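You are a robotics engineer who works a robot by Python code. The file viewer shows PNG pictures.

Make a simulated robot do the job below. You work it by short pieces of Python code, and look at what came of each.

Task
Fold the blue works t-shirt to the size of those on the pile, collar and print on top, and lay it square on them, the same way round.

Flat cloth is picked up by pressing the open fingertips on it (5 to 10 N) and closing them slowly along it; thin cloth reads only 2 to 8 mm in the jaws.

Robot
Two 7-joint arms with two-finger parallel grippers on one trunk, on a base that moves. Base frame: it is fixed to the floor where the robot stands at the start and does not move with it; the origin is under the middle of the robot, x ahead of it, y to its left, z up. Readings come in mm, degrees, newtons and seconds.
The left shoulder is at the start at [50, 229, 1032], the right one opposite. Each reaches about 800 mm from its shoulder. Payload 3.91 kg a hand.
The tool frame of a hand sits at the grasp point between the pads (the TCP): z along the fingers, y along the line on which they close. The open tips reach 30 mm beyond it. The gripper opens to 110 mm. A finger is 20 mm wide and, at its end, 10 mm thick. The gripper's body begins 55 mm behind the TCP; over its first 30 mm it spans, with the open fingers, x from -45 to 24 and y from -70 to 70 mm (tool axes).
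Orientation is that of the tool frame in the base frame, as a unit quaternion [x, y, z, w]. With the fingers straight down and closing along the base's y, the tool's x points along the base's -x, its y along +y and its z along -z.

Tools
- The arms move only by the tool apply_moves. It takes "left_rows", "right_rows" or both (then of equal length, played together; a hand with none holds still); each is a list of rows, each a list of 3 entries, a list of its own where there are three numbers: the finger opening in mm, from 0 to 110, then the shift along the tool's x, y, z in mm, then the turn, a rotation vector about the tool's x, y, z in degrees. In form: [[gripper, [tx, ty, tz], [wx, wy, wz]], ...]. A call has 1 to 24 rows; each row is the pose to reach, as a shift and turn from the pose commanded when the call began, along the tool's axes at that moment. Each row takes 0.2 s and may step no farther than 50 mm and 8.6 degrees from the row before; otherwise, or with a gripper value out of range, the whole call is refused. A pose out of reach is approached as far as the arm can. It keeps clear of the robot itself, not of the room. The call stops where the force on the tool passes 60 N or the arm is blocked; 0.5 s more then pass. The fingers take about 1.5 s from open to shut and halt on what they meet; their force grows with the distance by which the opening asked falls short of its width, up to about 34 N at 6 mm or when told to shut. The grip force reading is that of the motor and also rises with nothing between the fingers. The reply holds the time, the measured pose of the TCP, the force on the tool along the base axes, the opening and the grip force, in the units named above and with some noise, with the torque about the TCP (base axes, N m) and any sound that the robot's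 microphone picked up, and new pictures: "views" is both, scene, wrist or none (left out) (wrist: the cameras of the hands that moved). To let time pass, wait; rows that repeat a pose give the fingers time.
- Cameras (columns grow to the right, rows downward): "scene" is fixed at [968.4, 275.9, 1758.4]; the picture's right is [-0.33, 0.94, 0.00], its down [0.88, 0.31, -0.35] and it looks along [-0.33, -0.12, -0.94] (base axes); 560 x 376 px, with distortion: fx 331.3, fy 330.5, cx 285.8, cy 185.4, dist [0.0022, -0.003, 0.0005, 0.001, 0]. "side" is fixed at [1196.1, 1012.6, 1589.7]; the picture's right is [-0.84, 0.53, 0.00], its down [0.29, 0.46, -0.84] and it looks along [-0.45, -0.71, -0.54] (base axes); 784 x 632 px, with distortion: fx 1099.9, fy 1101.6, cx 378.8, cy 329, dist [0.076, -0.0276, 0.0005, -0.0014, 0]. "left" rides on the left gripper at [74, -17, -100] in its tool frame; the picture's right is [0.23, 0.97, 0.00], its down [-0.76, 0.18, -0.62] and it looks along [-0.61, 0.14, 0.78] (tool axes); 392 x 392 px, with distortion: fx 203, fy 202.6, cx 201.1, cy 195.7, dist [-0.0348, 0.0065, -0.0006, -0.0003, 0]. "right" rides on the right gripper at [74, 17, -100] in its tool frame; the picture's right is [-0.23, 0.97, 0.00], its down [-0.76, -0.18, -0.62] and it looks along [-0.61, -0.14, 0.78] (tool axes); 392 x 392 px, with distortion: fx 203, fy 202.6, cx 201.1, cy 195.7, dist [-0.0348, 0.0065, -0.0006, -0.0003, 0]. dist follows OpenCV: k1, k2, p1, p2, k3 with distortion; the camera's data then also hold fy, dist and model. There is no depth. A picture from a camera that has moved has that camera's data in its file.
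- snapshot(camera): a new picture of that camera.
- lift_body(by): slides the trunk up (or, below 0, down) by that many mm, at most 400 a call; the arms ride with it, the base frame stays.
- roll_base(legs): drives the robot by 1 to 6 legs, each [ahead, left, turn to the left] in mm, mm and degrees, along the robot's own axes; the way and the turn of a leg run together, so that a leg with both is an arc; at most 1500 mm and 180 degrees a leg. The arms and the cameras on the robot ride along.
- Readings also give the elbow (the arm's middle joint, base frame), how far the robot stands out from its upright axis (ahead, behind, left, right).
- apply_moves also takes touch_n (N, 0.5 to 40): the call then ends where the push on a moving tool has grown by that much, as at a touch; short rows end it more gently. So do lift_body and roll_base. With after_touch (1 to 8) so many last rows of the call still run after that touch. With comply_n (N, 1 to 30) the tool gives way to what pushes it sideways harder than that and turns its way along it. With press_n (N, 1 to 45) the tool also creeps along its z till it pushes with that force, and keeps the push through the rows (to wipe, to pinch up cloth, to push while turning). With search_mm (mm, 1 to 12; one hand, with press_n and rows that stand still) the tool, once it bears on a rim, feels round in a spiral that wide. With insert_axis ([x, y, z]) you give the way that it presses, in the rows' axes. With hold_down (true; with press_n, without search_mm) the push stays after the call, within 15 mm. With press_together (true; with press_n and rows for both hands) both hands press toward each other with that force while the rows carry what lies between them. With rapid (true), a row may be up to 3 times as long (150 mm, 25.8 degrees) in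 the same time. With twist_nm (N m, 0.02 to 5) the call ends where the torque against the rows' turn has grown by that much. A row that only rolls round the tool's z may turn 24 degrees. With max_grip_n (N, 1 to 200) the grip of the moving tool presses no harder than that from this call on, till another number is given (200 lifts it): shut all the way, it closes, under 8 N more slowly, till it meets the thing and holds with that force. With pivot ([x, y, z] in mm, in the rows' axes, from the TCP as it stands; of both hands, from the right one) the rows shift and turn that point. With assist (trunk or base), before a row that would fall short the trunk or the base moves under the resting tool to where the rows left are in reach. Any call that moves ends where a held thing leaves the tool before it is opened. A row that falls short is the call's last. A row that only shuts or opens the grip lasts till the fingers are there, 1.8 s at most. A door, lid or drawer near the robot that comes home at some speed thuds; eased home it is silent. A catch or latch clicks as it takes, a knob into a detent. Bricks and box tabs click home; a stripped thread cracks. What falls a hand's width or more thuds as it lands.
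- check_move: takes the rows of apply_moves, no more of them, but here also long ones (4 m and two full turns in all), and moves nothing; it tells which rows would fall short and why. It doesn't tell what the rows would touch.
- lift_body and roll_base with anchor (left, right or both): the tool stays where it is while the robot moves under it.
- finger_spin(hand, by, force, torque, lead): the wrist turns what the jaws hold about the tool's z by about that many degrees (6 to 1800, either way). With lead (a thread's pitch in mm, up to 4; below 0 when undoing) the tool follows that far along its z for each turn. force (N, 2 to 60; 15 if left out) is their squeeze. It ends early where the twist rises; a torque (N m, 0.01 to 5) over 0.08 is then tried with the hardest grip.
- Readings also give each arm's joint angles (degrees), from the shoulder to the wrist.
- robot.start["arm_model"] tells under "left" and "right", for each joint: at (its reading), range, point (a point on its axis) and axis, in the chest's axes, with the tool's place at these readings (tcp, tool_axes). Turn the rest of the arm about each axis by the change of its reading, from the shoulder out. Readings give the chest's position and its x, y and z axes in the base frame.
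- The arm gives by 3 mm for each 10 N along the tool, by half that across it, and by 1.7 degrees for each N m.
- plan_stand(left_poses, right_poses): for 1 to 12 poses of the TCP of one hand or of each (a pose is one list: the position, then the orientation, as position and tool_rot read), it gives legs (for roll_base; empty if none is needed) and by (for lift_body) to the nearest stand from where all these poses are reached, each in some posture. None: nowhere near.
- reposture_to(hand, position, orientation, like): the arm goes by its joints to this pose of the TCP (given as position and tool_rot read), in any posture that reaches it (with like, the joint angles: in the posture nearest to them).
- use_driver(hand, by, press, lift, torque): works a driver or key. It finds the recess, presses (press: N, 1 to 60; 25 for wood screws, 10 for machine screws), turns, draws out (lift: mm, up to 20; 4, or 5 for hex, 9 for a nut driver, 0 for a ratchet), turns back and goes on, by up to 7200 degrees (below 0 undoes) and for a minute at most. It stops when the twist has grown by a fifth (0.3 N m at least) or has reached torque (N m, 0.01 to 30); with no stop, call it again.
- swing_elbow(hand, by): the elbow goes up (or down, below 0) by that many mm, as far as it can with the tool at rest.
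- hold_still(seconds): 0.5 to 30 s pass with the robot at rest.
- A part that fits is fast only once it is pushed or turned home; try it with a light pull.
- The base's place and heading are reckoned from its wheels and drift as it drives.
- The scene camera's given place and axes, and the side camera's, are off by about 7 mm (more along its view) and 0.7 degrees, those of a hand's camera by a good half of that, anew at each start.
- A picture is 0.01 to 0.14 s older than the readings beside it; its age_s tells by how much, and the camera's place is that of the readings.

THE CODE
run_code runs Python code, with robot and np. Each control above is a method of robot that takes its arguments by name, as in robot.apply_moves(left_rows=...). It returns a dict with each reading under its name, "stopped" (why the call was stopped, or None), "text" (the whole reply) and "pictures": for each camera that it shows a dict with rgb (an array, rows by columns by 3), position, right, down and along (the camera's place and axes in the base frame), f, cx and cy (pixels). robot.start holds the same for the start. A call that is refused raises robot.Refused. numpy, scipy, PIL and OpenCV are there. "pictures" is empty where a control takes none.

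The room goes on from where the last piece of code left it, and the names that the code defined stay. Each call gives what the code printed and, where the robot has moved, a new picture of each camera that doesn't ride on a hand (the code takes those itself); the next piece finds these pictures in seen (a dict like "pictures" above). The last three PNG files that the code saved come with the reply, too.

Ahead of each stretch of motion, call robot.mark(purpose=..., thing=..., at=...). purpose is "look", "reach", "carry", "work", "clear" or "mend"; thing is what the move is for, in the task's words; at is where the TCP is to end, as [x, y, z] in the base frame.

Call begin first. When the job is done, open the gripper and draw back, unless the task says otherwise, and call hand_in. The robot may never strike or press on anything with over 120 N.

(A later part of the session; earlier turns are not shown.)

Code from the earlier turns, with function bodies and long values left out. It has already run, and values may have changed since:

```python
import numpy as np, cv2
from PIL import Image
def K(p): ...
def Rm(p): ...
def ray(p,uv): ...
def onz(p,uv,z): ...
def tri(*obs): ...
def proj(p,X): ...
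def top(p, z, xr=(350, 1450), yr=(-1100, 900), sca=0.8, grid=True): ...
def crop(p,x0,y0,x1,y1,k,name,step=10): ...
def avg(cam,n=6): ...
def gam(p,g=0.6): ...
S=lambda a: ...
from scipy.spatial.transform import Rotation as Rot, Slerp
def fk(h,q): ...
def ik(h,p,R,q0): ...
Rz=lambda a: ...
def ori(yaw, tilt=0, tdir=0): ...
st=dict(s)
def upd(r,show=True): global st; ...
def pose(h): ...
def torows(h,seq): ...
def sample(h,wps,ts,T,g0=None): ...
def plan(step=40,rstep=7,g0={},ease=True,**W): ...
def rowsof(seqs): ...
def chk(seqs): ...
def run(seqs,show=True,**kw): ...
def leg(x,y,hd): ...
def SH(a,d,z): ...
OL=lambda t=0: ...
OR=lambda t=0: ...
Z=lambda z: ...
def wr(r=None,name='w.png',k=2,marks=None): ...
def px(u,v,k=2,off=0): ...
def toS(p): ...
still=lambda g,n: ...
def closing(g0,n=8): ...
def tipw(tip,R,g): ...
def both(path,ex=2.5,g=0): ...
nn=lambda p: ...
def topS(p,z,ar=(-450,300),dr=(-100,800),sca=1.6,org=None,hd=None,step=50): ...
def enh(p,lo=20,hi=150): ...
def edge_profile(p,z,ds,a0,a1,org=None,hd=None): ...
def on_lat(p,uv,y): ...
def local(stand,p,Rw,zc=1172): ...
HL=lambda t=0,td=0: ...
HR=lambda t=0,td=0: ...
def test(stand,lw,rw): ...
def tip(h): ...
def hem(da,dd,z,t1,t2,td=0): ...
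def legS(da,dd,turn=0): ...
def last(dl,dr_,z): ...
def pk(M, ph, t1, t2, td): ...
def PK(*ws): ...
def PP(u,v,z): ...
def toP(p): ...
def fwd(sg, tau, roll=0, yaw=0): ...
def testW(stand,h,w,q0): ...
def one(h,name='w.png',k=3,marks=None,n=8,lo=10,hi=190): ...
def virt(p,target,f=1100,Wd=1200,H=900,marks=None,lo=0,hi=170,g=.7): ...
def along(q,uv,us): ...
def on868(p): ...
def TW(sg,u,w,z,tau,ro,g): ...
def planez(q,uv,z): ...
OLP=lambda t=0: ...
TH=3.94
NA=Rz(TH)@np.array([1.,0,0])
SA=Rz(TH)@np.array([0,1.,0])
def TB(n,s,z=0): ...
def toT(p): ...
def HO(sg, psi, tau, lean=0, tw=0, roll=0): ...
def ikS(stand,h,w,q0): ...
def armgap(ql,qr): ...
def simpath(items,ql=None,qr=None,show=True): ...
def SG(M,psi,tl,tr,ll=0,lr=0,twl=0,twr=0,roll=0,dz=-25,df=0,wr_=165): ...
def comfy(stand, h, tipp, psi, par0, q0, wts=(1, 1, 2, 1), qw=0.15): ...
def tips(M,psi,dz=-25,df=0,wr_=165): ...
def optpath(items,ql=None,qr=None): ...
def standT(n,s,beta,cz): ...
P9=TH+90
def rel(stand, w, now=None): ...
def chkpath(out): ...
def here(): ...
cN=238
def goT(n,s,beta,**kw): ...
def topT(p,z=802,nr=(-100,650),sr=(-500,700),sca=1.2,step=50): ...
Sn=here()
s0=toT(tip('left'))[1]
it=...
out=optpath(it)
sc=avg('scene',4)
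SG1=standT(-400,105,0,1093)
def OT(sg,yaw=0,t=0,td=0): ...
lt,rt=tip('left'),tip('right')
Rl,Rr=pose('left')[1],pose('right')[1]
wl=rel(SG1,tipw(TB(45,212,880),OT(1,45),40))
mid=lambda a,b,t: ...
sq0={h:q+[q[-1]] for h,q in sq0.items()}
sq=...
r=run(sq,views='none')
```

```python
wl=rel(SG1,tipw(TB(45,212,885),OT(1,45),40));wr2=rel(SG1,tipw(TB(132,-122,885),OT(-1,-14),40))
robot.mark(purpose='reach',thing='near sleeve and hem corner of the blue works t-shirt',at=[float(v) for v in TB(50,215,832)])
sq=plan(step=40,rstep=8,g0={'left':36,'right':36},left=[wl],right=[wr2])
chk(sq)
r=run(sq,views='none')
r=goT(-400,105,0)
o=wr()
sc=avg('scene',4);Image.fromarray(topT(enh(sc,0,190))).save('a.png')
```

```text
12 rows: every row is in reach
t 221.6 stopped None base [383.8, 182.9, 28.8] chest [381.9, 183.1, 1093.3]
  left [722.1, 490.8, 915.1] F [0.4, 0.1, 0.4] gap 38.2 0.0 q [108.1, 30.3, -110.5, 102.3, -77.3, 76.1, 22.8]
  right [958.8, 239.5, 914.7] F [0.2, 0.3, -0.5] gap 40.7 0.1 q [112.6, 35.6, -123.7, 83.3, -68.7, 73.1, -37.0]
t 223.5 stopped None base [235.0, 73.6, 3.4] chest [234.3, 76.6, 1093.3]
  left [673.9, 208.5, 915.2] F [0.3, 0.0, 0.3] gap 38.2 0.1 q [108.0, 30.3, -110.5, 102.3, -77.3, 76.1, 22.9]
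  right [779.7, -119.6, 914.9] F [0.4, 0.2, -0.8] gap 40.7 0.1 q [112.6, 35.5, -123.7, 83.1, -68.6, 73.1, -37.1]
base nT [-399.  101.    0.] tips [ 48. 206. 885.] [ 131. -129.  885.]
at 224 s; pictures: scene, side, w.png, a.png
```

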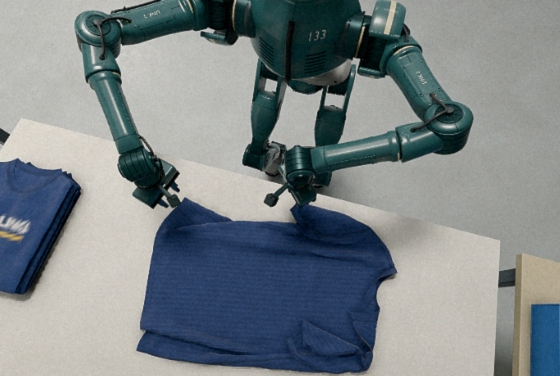

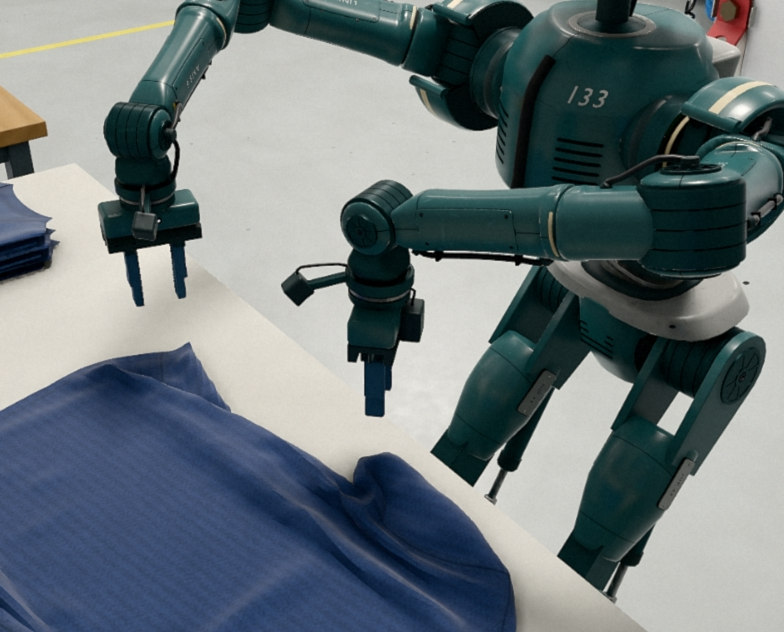

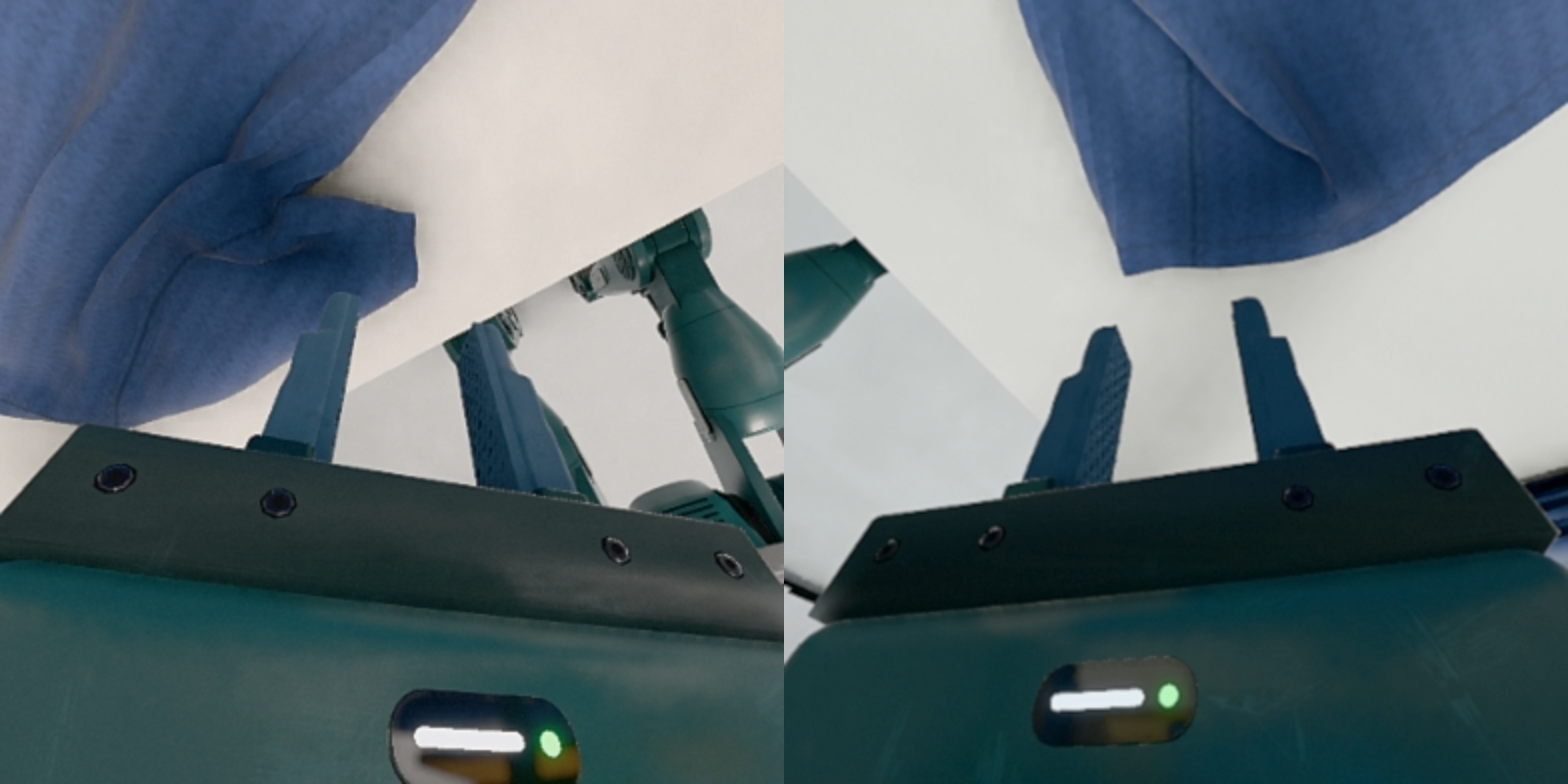

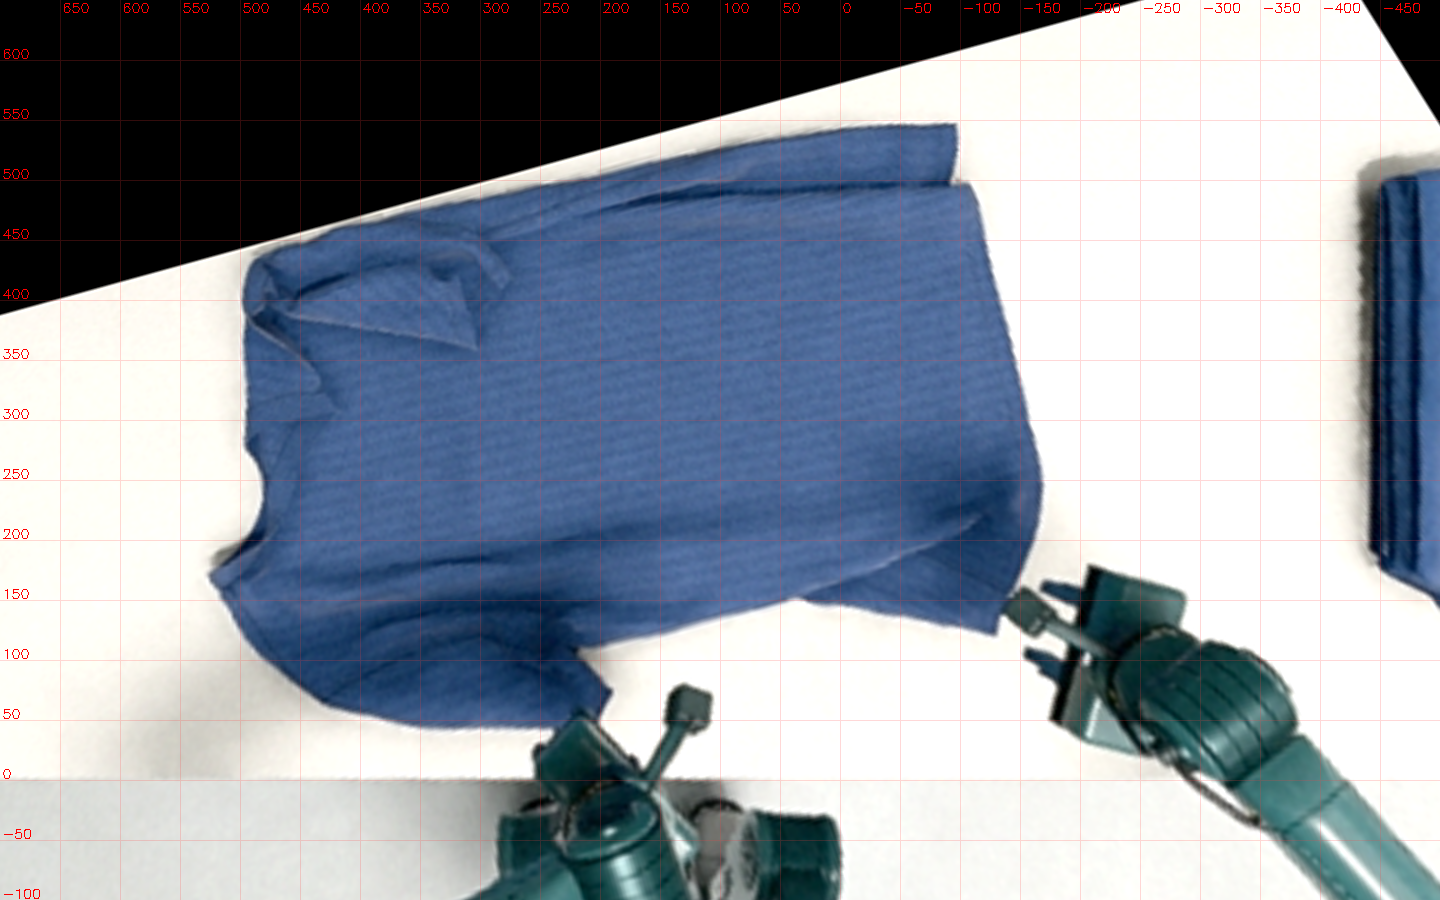

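```python
pl=avg('left',8);pr=avg('right',8)
a=topT(enh(pl,20,150),804,(0,200),(120,340),4,20);b=topT(enh(pr,20,150),803,(80,280),(-200,20),4,20)
Image.fromarray(np.hstack([a,b])).save('a.png')
sd=avg('side',8)
Image.fromarray(topT(enh(sd,0,140),804,(0,400),(-200,550),2,50)).save('b.png')
```

```text
at 224 s; pictures: a.png, b.png
```

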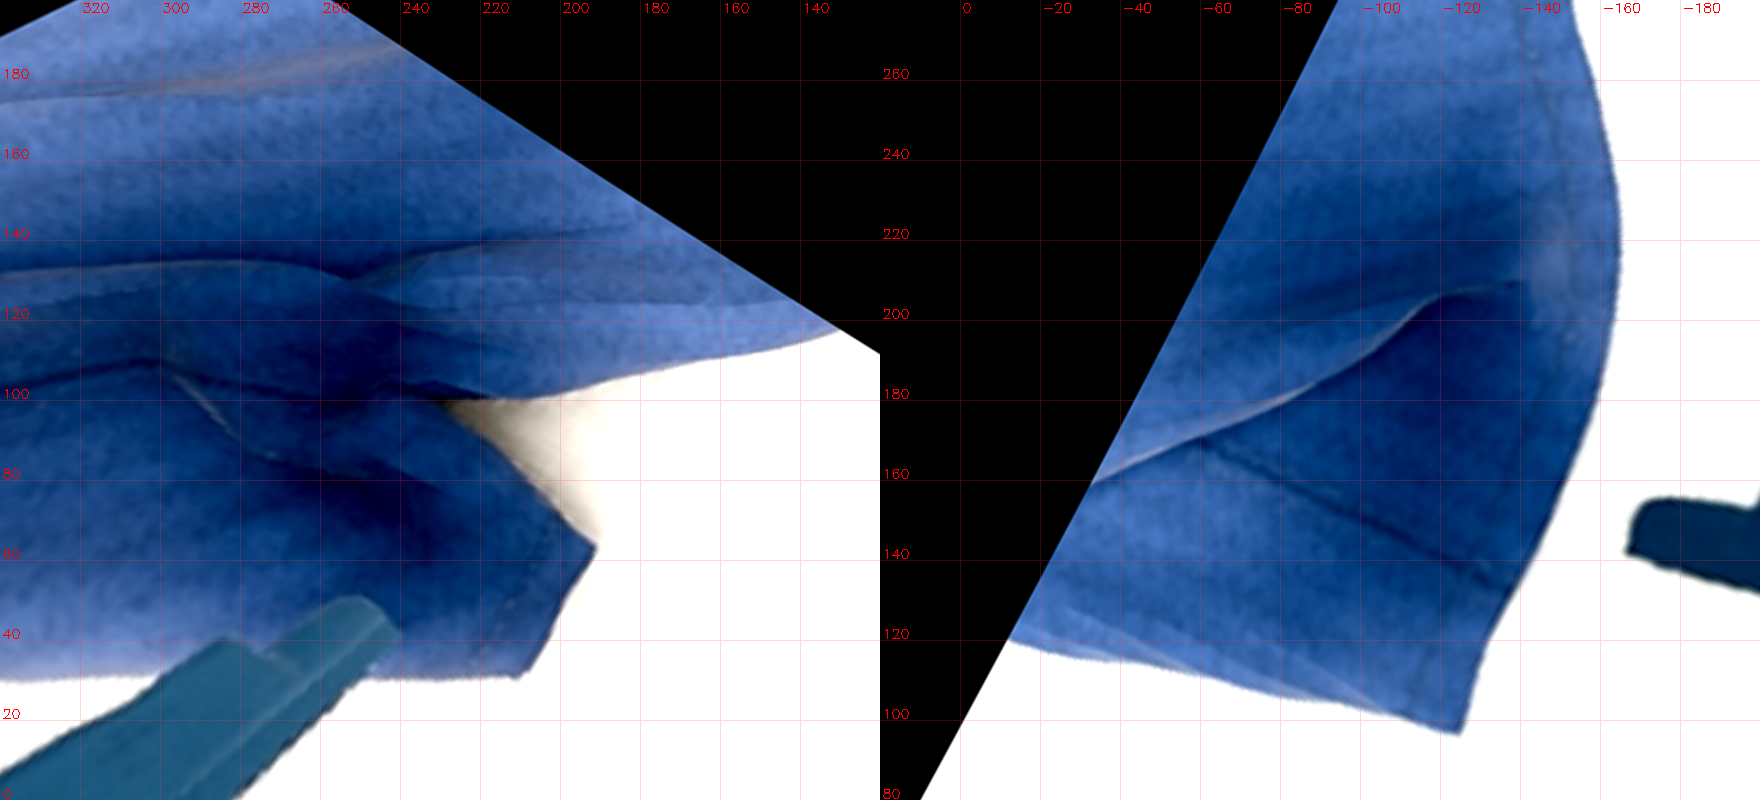

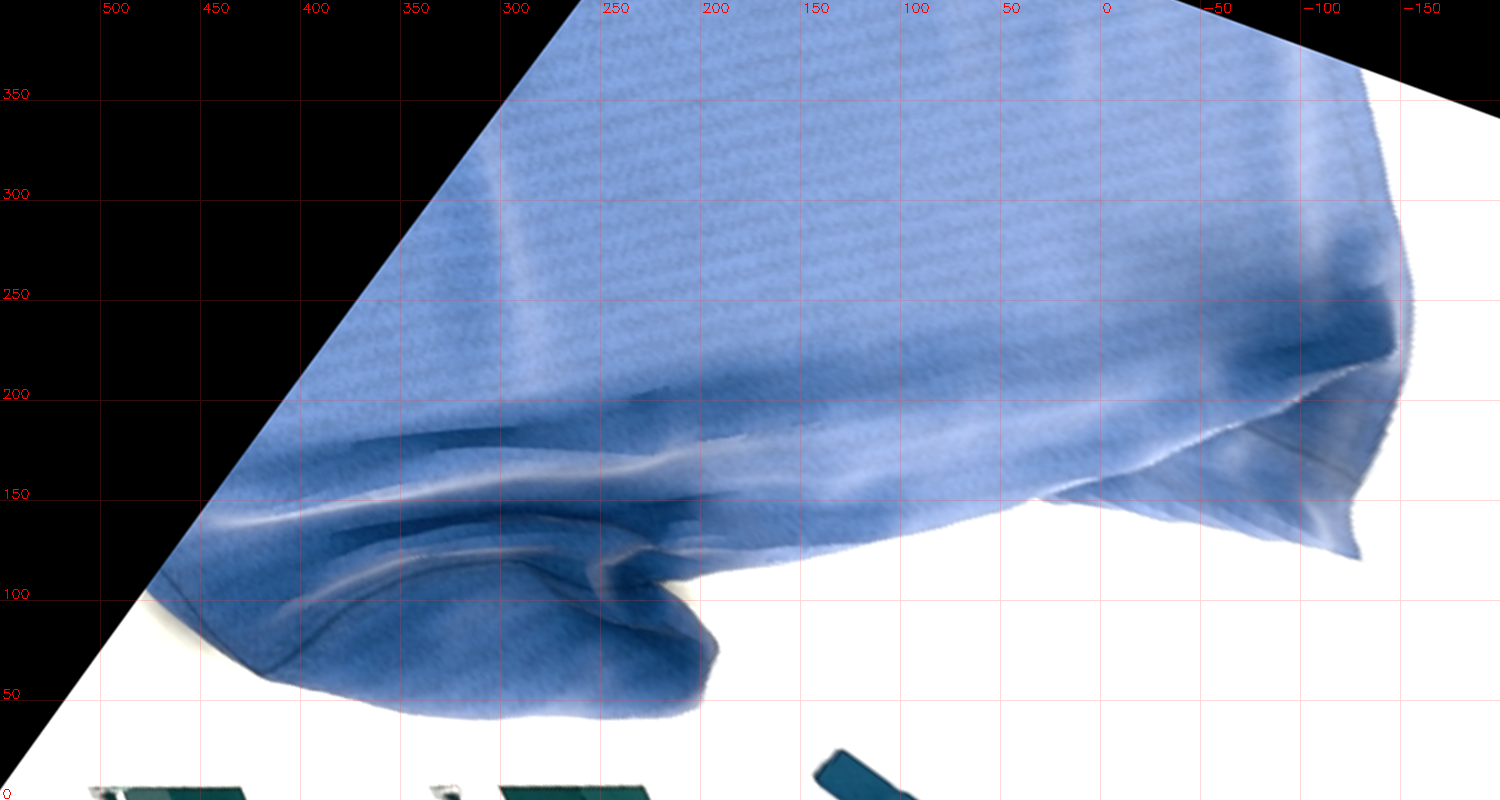

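```python
crop(enh(pl,30,140),60,60,240,220,6,'a.png',20)
crop(enh(sd,10,120),300,420,530,600,5,'b.png',20)
```

```text
at 224 s; pictures: a.png, b.png
```

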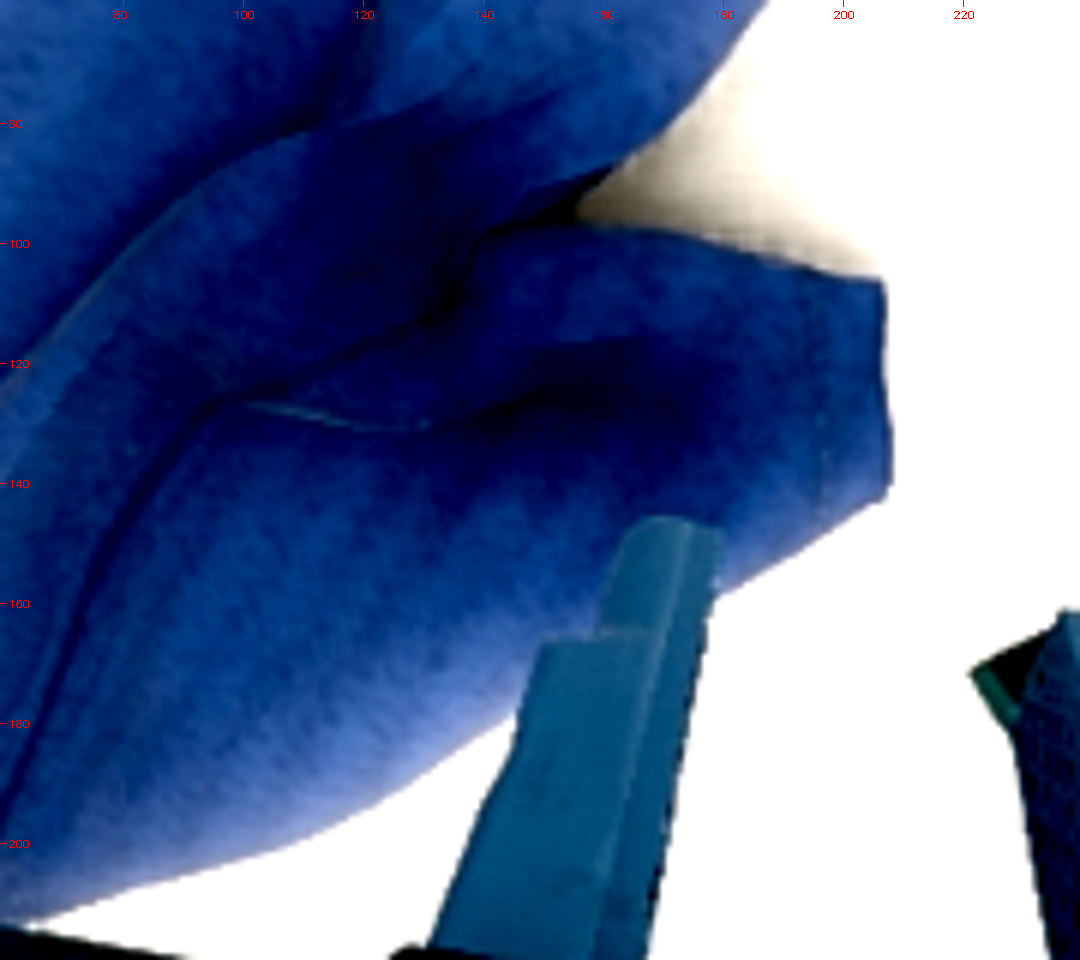

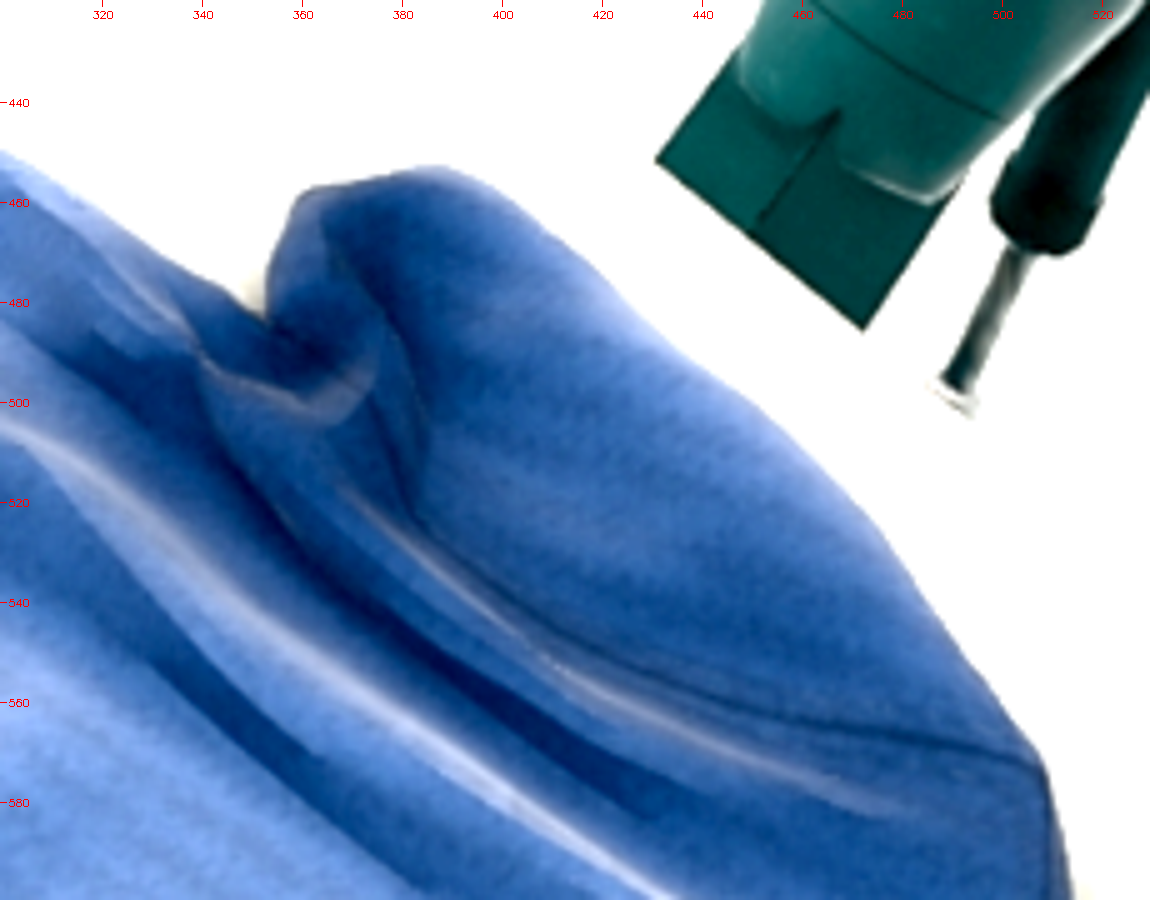

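```python
for a_,b_ in[((207.5,142),(387,453)),((206.5,106),(360,458))]:
    x,e=tri((pl,a_),(sd,b_));print(toT(x).round(),np.round(e,1))
x,e=tri((pr,((1127-784)/2-.25,275/2-.25)),(sd,(189,343)));print(toT(x).round(),np.round(e,1))
print(toT(onz(pr,((1127-784)/2-.25,275/2-.25),802)),toT(onz(sd,(189,343),802)))
```

```text
[ 41. 206. 809.] [8.5 8.5]
[ 69. 189. 801.] [6. 6.]
[ 109. -127.  805.] [11.1 11.1]
[  97.  -125.8  802. ] [ 119.1 -131.1  802. ]
at 224 s; pictures: none, as the robot has not moved
```

```python
def edgepts(p,pts,z=798): return np.array([toT(onz(p,uv,z)) for uv in pts]).round(1)
print(edgepts(pl,[(185,194),(300,131.5),(391,82)]))
print(edgepts(pr,[(0,82),(60,142),(125,207)]))
a=topT(gam(pl,1),798,(-100,100),(-700,400),1.4,50);b=topT(gam(pr,1),798,(-100,100),(-700,400),1.4,50);c=topT(gam(sc,1),798,(-100,100),(-700,400),1.4,50)
Image.fromarray(np.vstack([a,b,c])).save('a.png')
```

```text
[[-19.  275.5 798. ]
 [-15.1 118.2 798. ]
 [-12.7  28.3 798. ]]
[[ -20.4   -1.4  798. ]
 [ -19.8  -71.7  798. ]
 [ -19.7 -183.8  798. ]]
at 224 s; pictures: a.png
```

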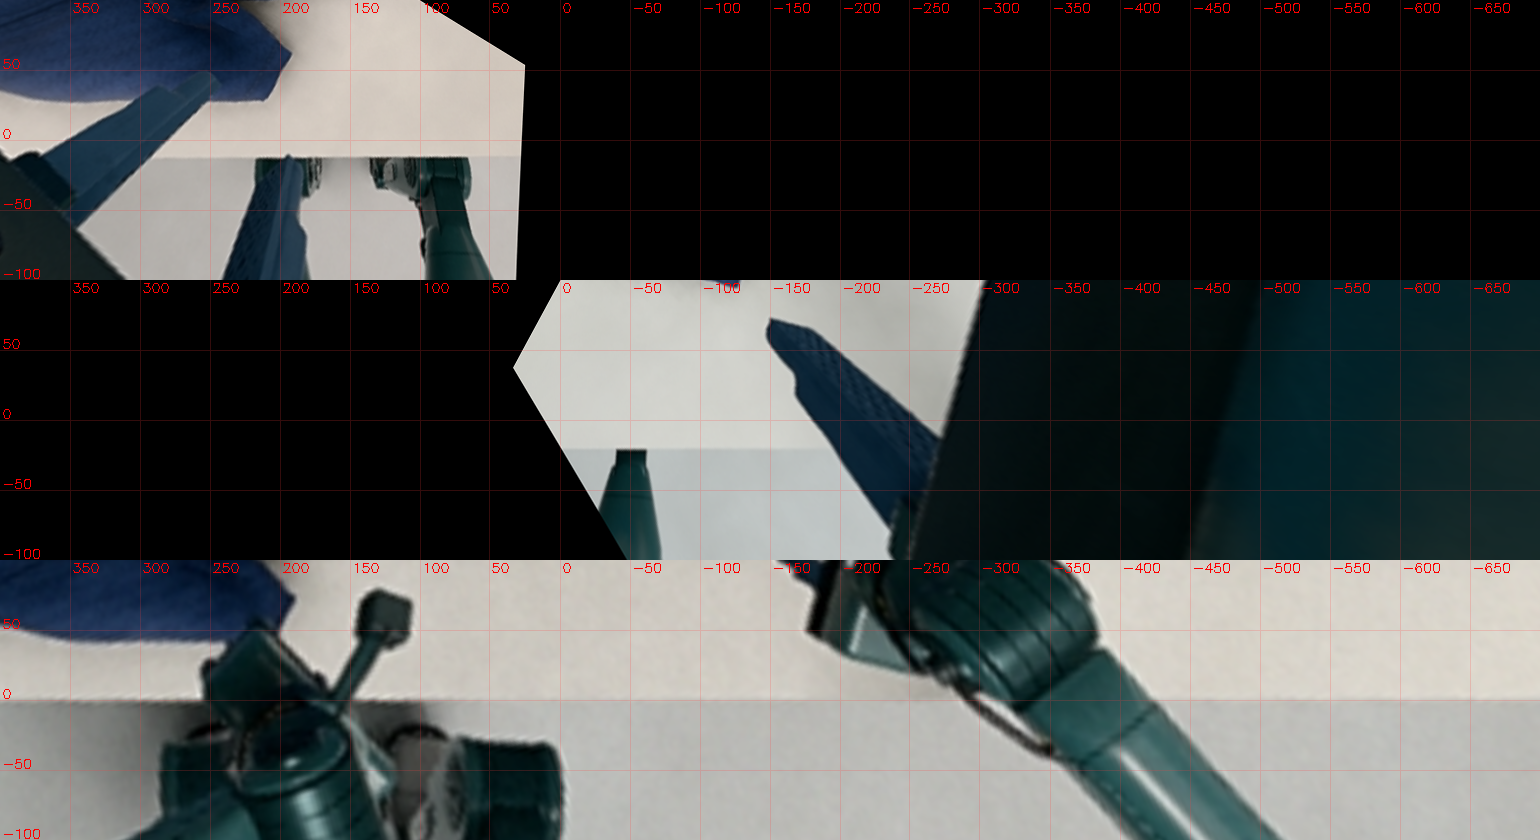

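```python
robot.mark(purpose='reach',thing='near sleeve and hem corner of the blue works t-shirt',at=[float(v) for v in TB(48,225,832)])
sq=plan(step=30,g0={'left':40,'right':40},left=[tipw(TB(48,225,814),OT(1,45),38)],right=[tipw(TB(123,-117,812),OT(-1,-14),38)])
chk(sq)
r=run(sq,views='none')
r=upd(robot.apply_moves(left_rows=still(38,7),right_rows=still(38,7),press_n=7,views='none'))
print(toT(tip('left')),toT(tip('right')))
o=wr()
```

```text
4 rows: every row is in reach
t 225.4 stopped None base [234.6, 73.3, 3.3] chest [233.9, 76.5, 1093.2]
  left [672.3, 228.2, 844.4] F [0.3, 0.0, 0.5] gap 38.2 0.1 q [100.9, 32.1, -114.8, 102.3, -84.6, 69.9, 22.9]
  right [771.3, -108.3, 842.0] F [0.2, 0.0, -0.5] gap 37.6 0.1 q [105.0, 33.9, -125.2, 84.1, -73.5, 65.3, -33.9]
t 227.1 stopped None base [234.6, 73.4, 3.3] chest [232.8, 76.6, 1093.5]
  left [672.5, 227.9, 833.8] F [-0.5, 0.7, 6.5] gap 38.2 0.0 q [99.7, 31.6, -115.3, 101.8, -86.1, 68.9, 23.3]
  right [771.4, -107.8, 832.4] F [-0.6, 0.7, 7.4] gap 37.4 0.0 q [103.8, 33.6, -125.3, 83.7, -74.3, 64.1, -33.7]
[ 48.2 225.3 803.8] [ 123.9 -116.5  802.4]
at 227 s; pictures: scene, side, w.png
```

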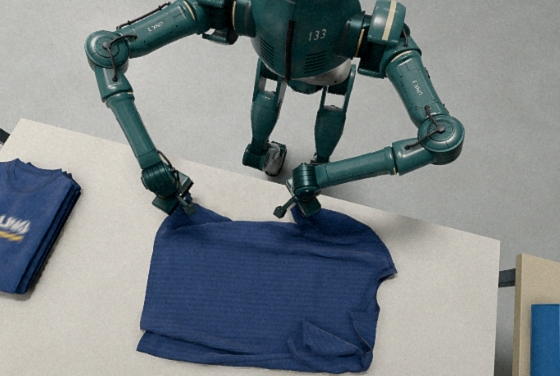

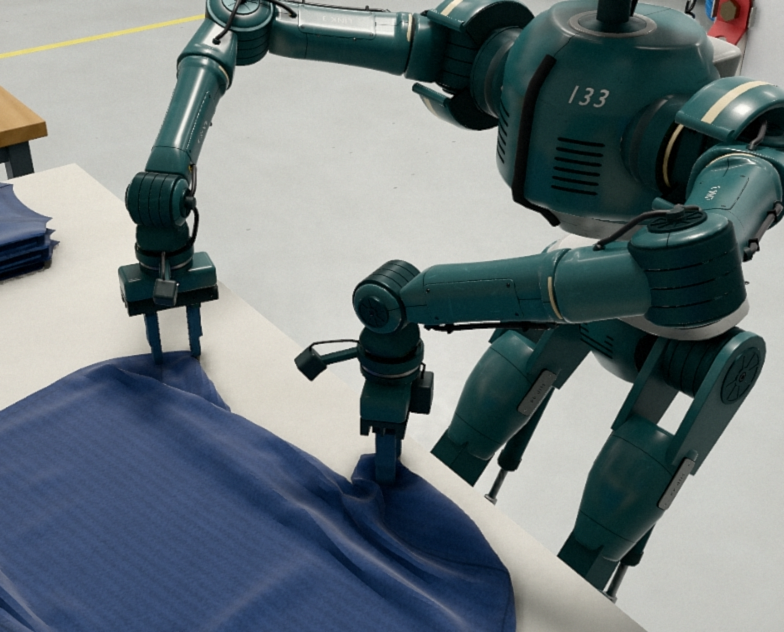

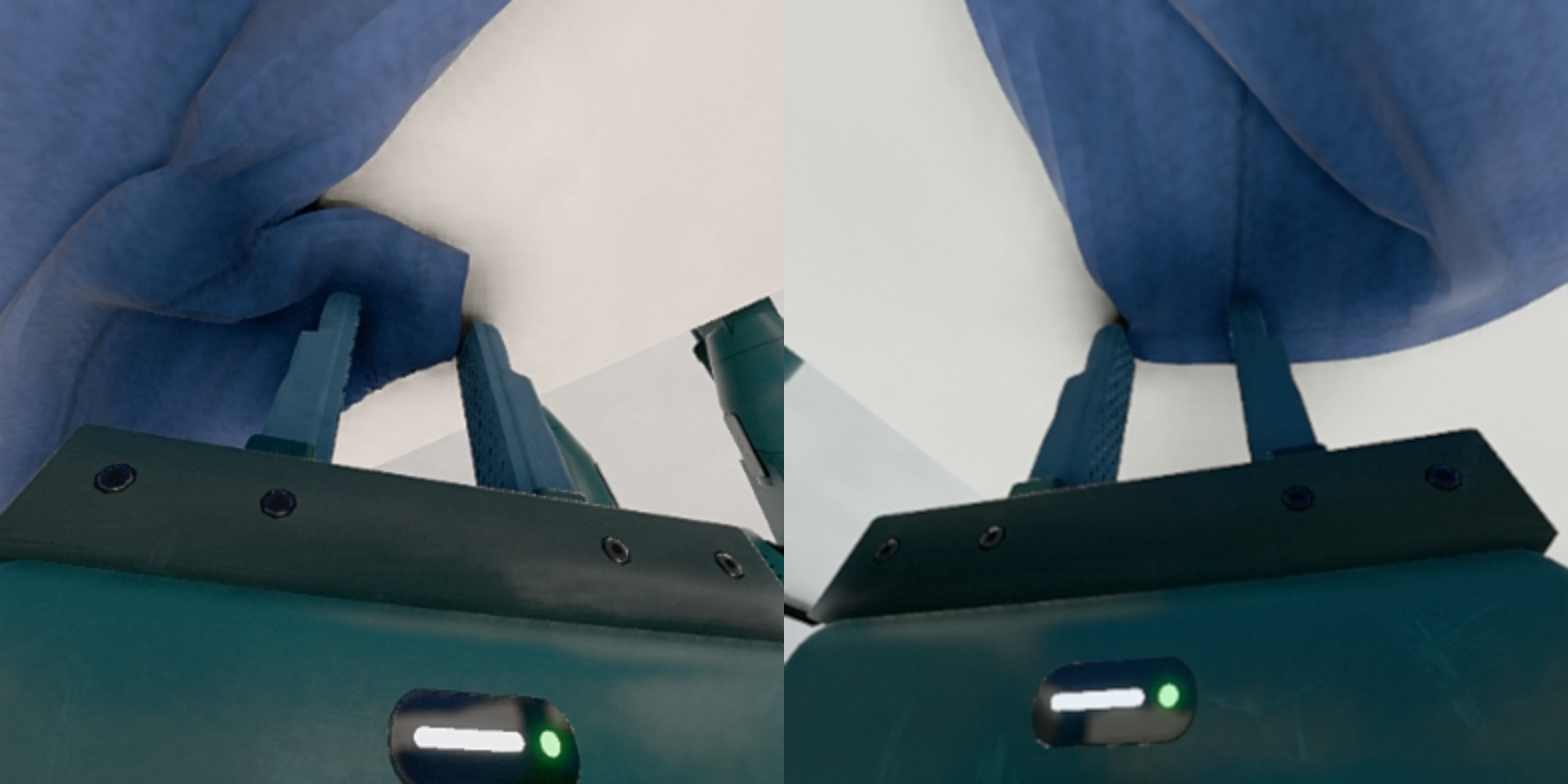

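```python
r=upd(robot.apply_moves(left_rows=closing(38,5),right_rows=closing(38,5),press_n=7,views='none'))
print(toT(tip('left')),toT(tip('right')))
o=wr()
sc=avg('scene',4);Image.fromarray(topT(enh(sc,0,190))).save('a.png')
```

```text
t 234.1 stopped None base [234.6, 73.3, 3.3] chest [233.0, 76.5, 1093.5]
  left [673.1, 227.8, 833.9] F [0.7, 1.5, 6.7] gap 3.8 34.1 q [99.6, 31.7, -115.2, 101.7, -86.1, 69.0, 23.4]
  right [772.1, -107.5, 832.7] F [0.7, -0.6, 6.7] gap 6.1 3.9 q [103.7, 33.4, -125.2, 83.4, -74.3, 64.3, -33.6]
[ 48.8 225.1 803.9] [ 124.6 -116.3  802.7]
at 234 s; pictures: scene, side, w.png, a.png
```

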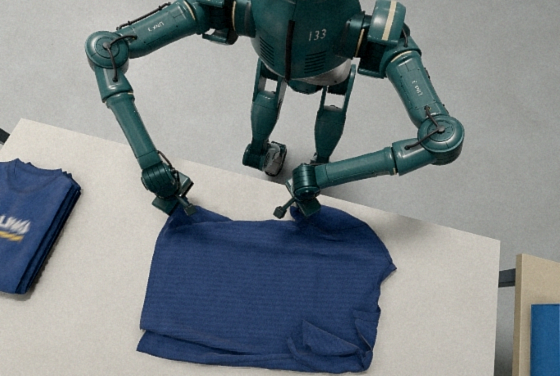

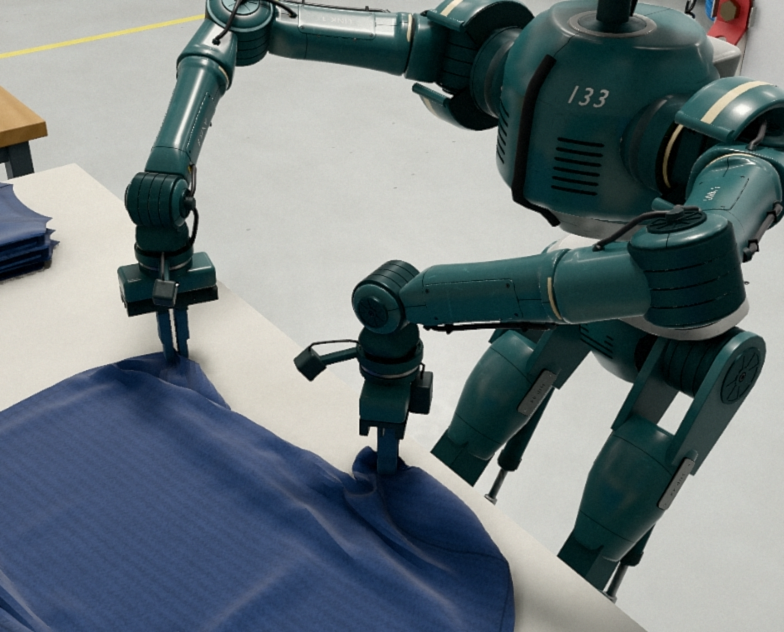

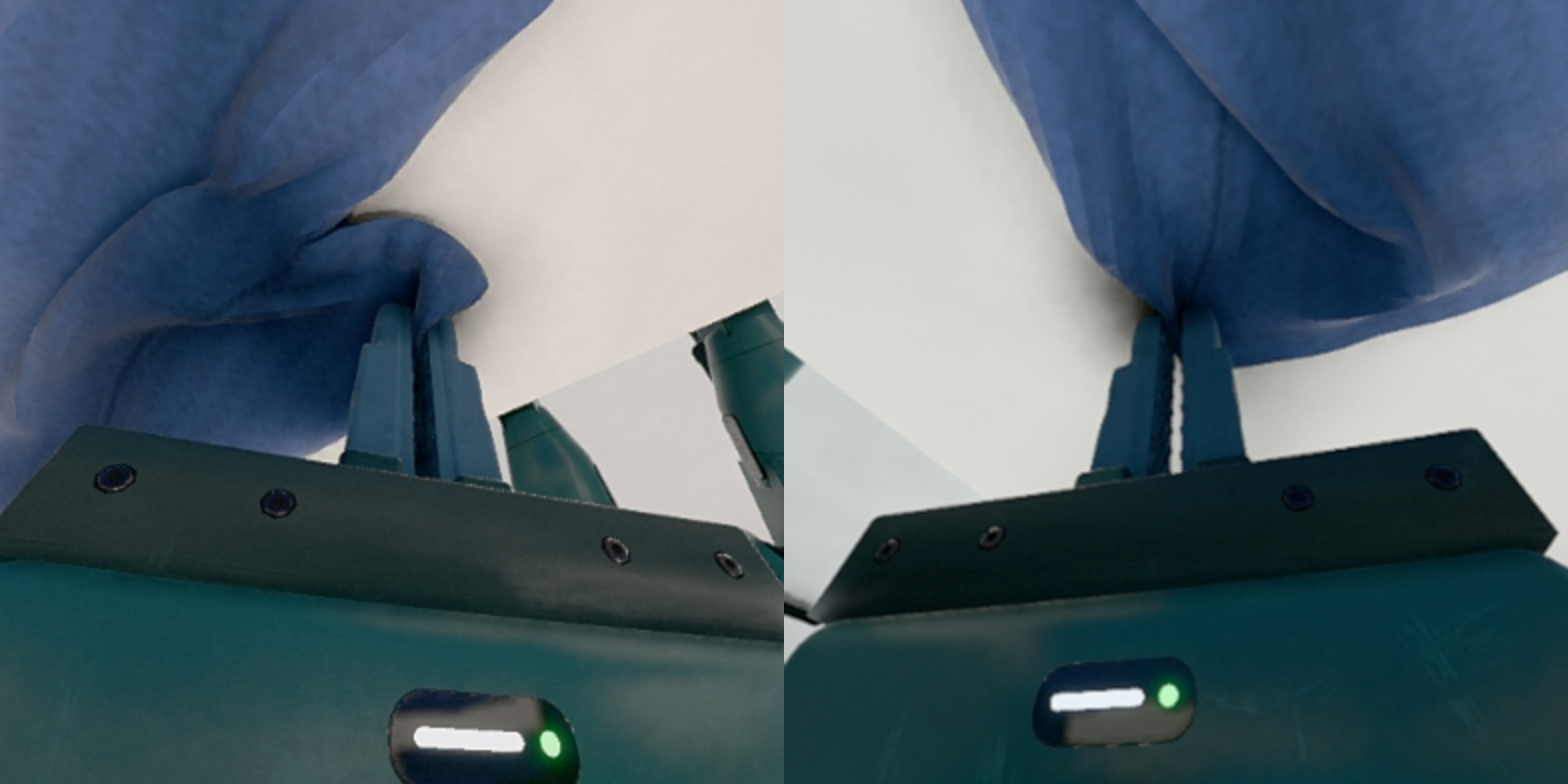

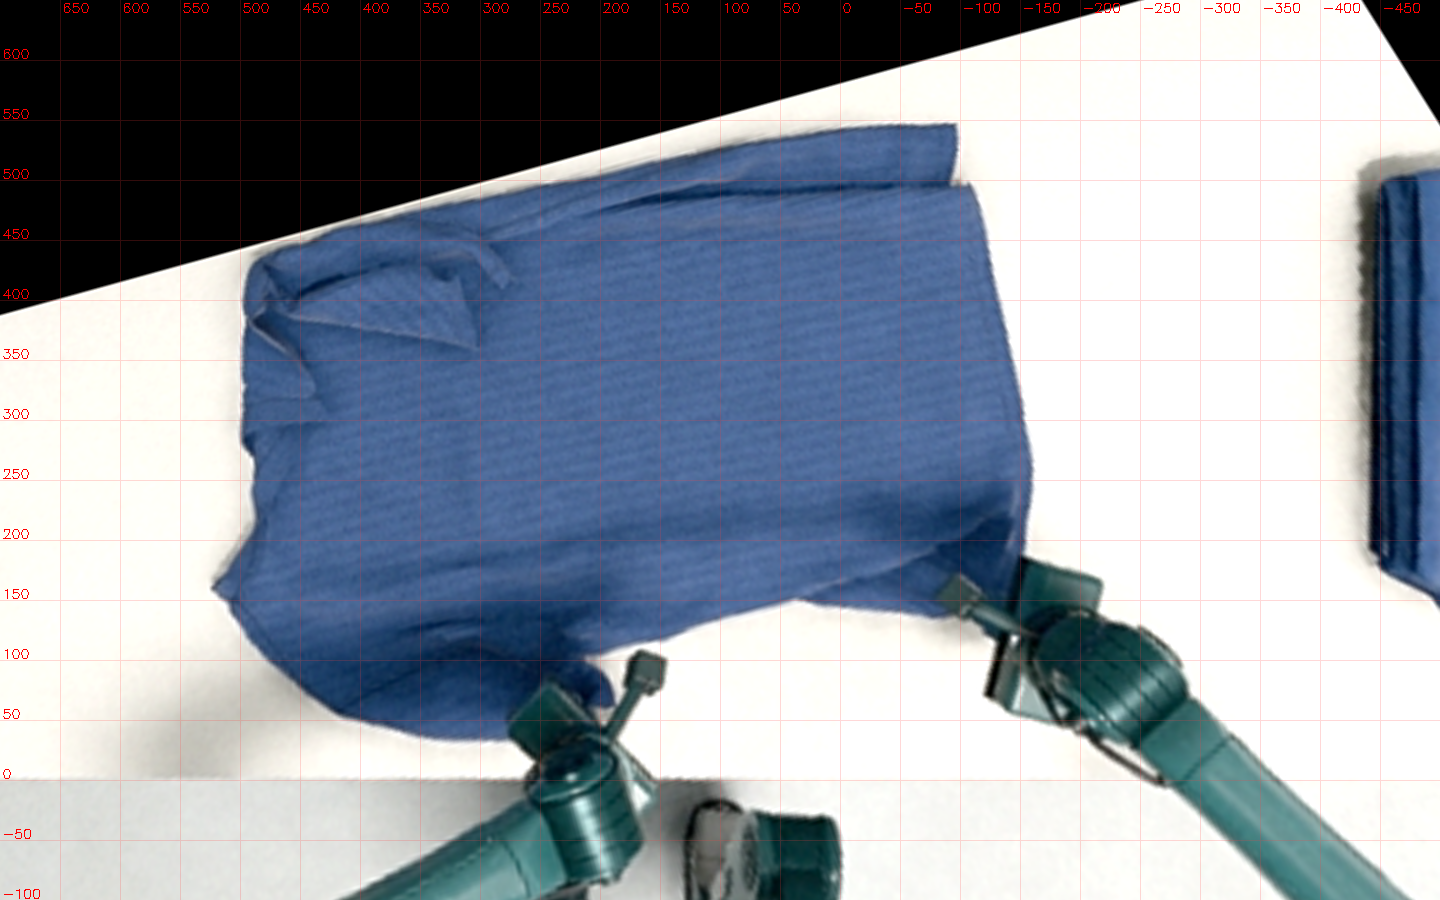

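```python
r=robot.snapshot(camera='right');print(r['text'])
p=one('right')
```

```text
taken
at 234 s; pictures: w.png
```

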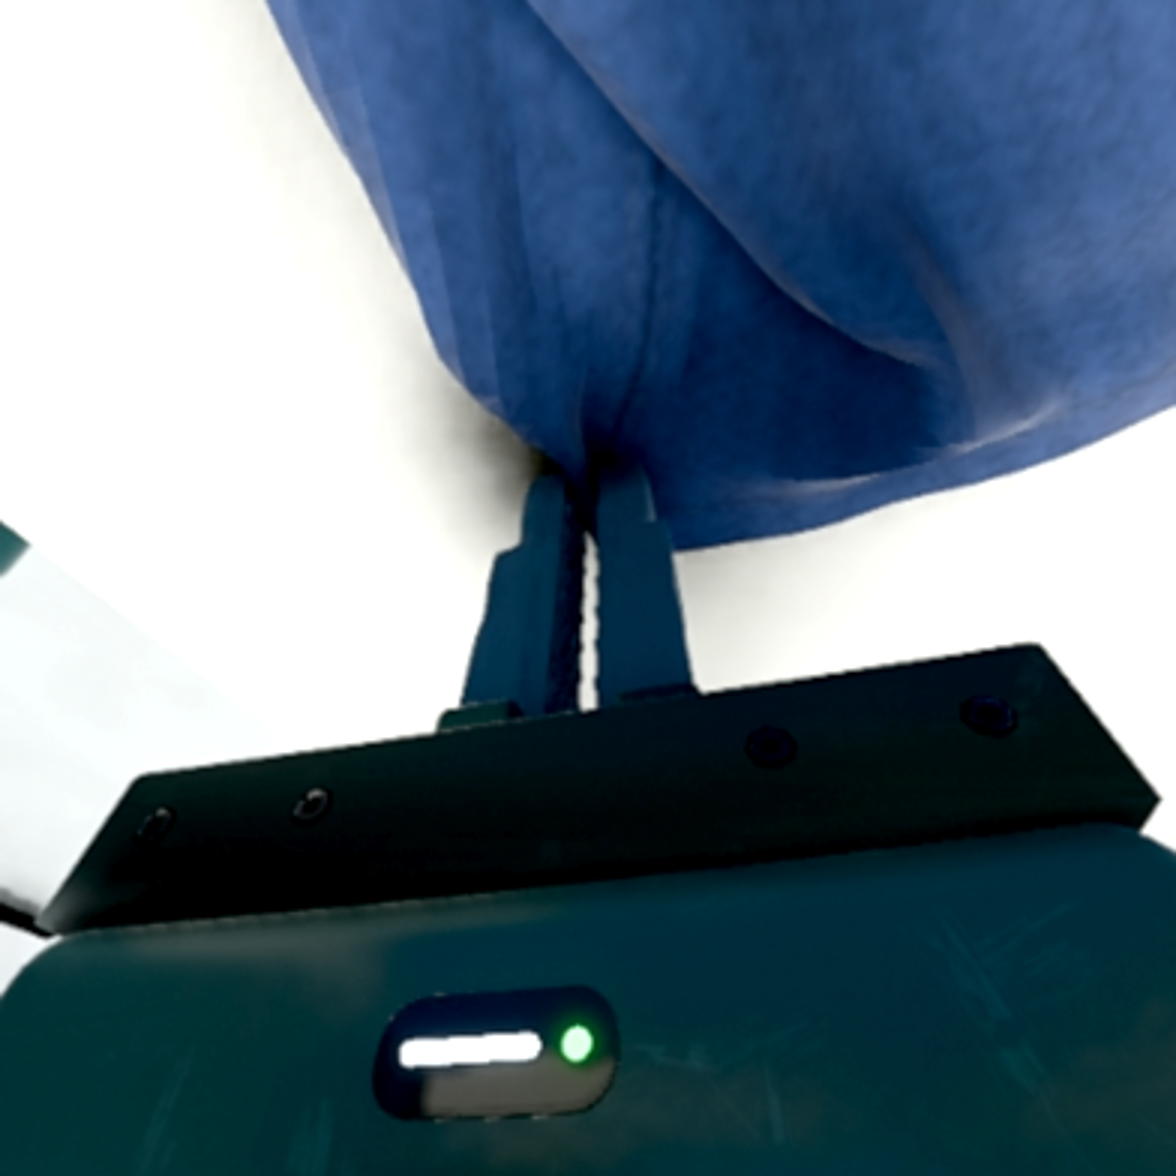

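```python
r=upd(robot.apply_moves(right_rows=still(0,2),max_grip_n=200,views='none'))
robot.mark(purpose='work',thing='near side of the blue works t-shirt',at=[float(v) for v in TB(10,352,1100)])
sq=plan(step=24,rstep=6,left=[tipw(TB(38,250,870),OT(1,35,5),0),tipw(TB(20,315,975),OT(1,12,15),0),tipw(TB(12,350,1068),OT(1,0,25),0)],
 right=[tipw(TB(108,-125,832),OT(-1,-11,5),0),tipw(TB(72,-150,885),OT(-1,-4,15),0),tipw(TB(45,-166,930),OT(-1,0,25),0)])
chk(sq)
if st['right_finger_force']>20:
    r=run(sq,views='none')
o=wr()
sc=avg('scene',4);Image.fromarray(topT(enh(sc,0,190))).save('a.png')
```

```text
t 234.6 stopped None base [234.6, 73.3, 3.3] chest [233.0, 76.5, 1093.5]
  left [673.1, 227.8, 833.9] F [0.7, 1.4, 6.7] gap 3.8 34.0 q [99.6, 31.7, -115.2, 101.7, -86.1, 69.0, 23.4]
  right [772.1, -107.5, 832.7] F [0.7, -0.6, 6.9] gap 6.1 4.4 q [103.7, 33.4, -125.2, 83.4, -74.3, 64.3, -33.6]
14 rows: every row is in reach
at 235 s; pictures: scene, side, w.png, a.png
```

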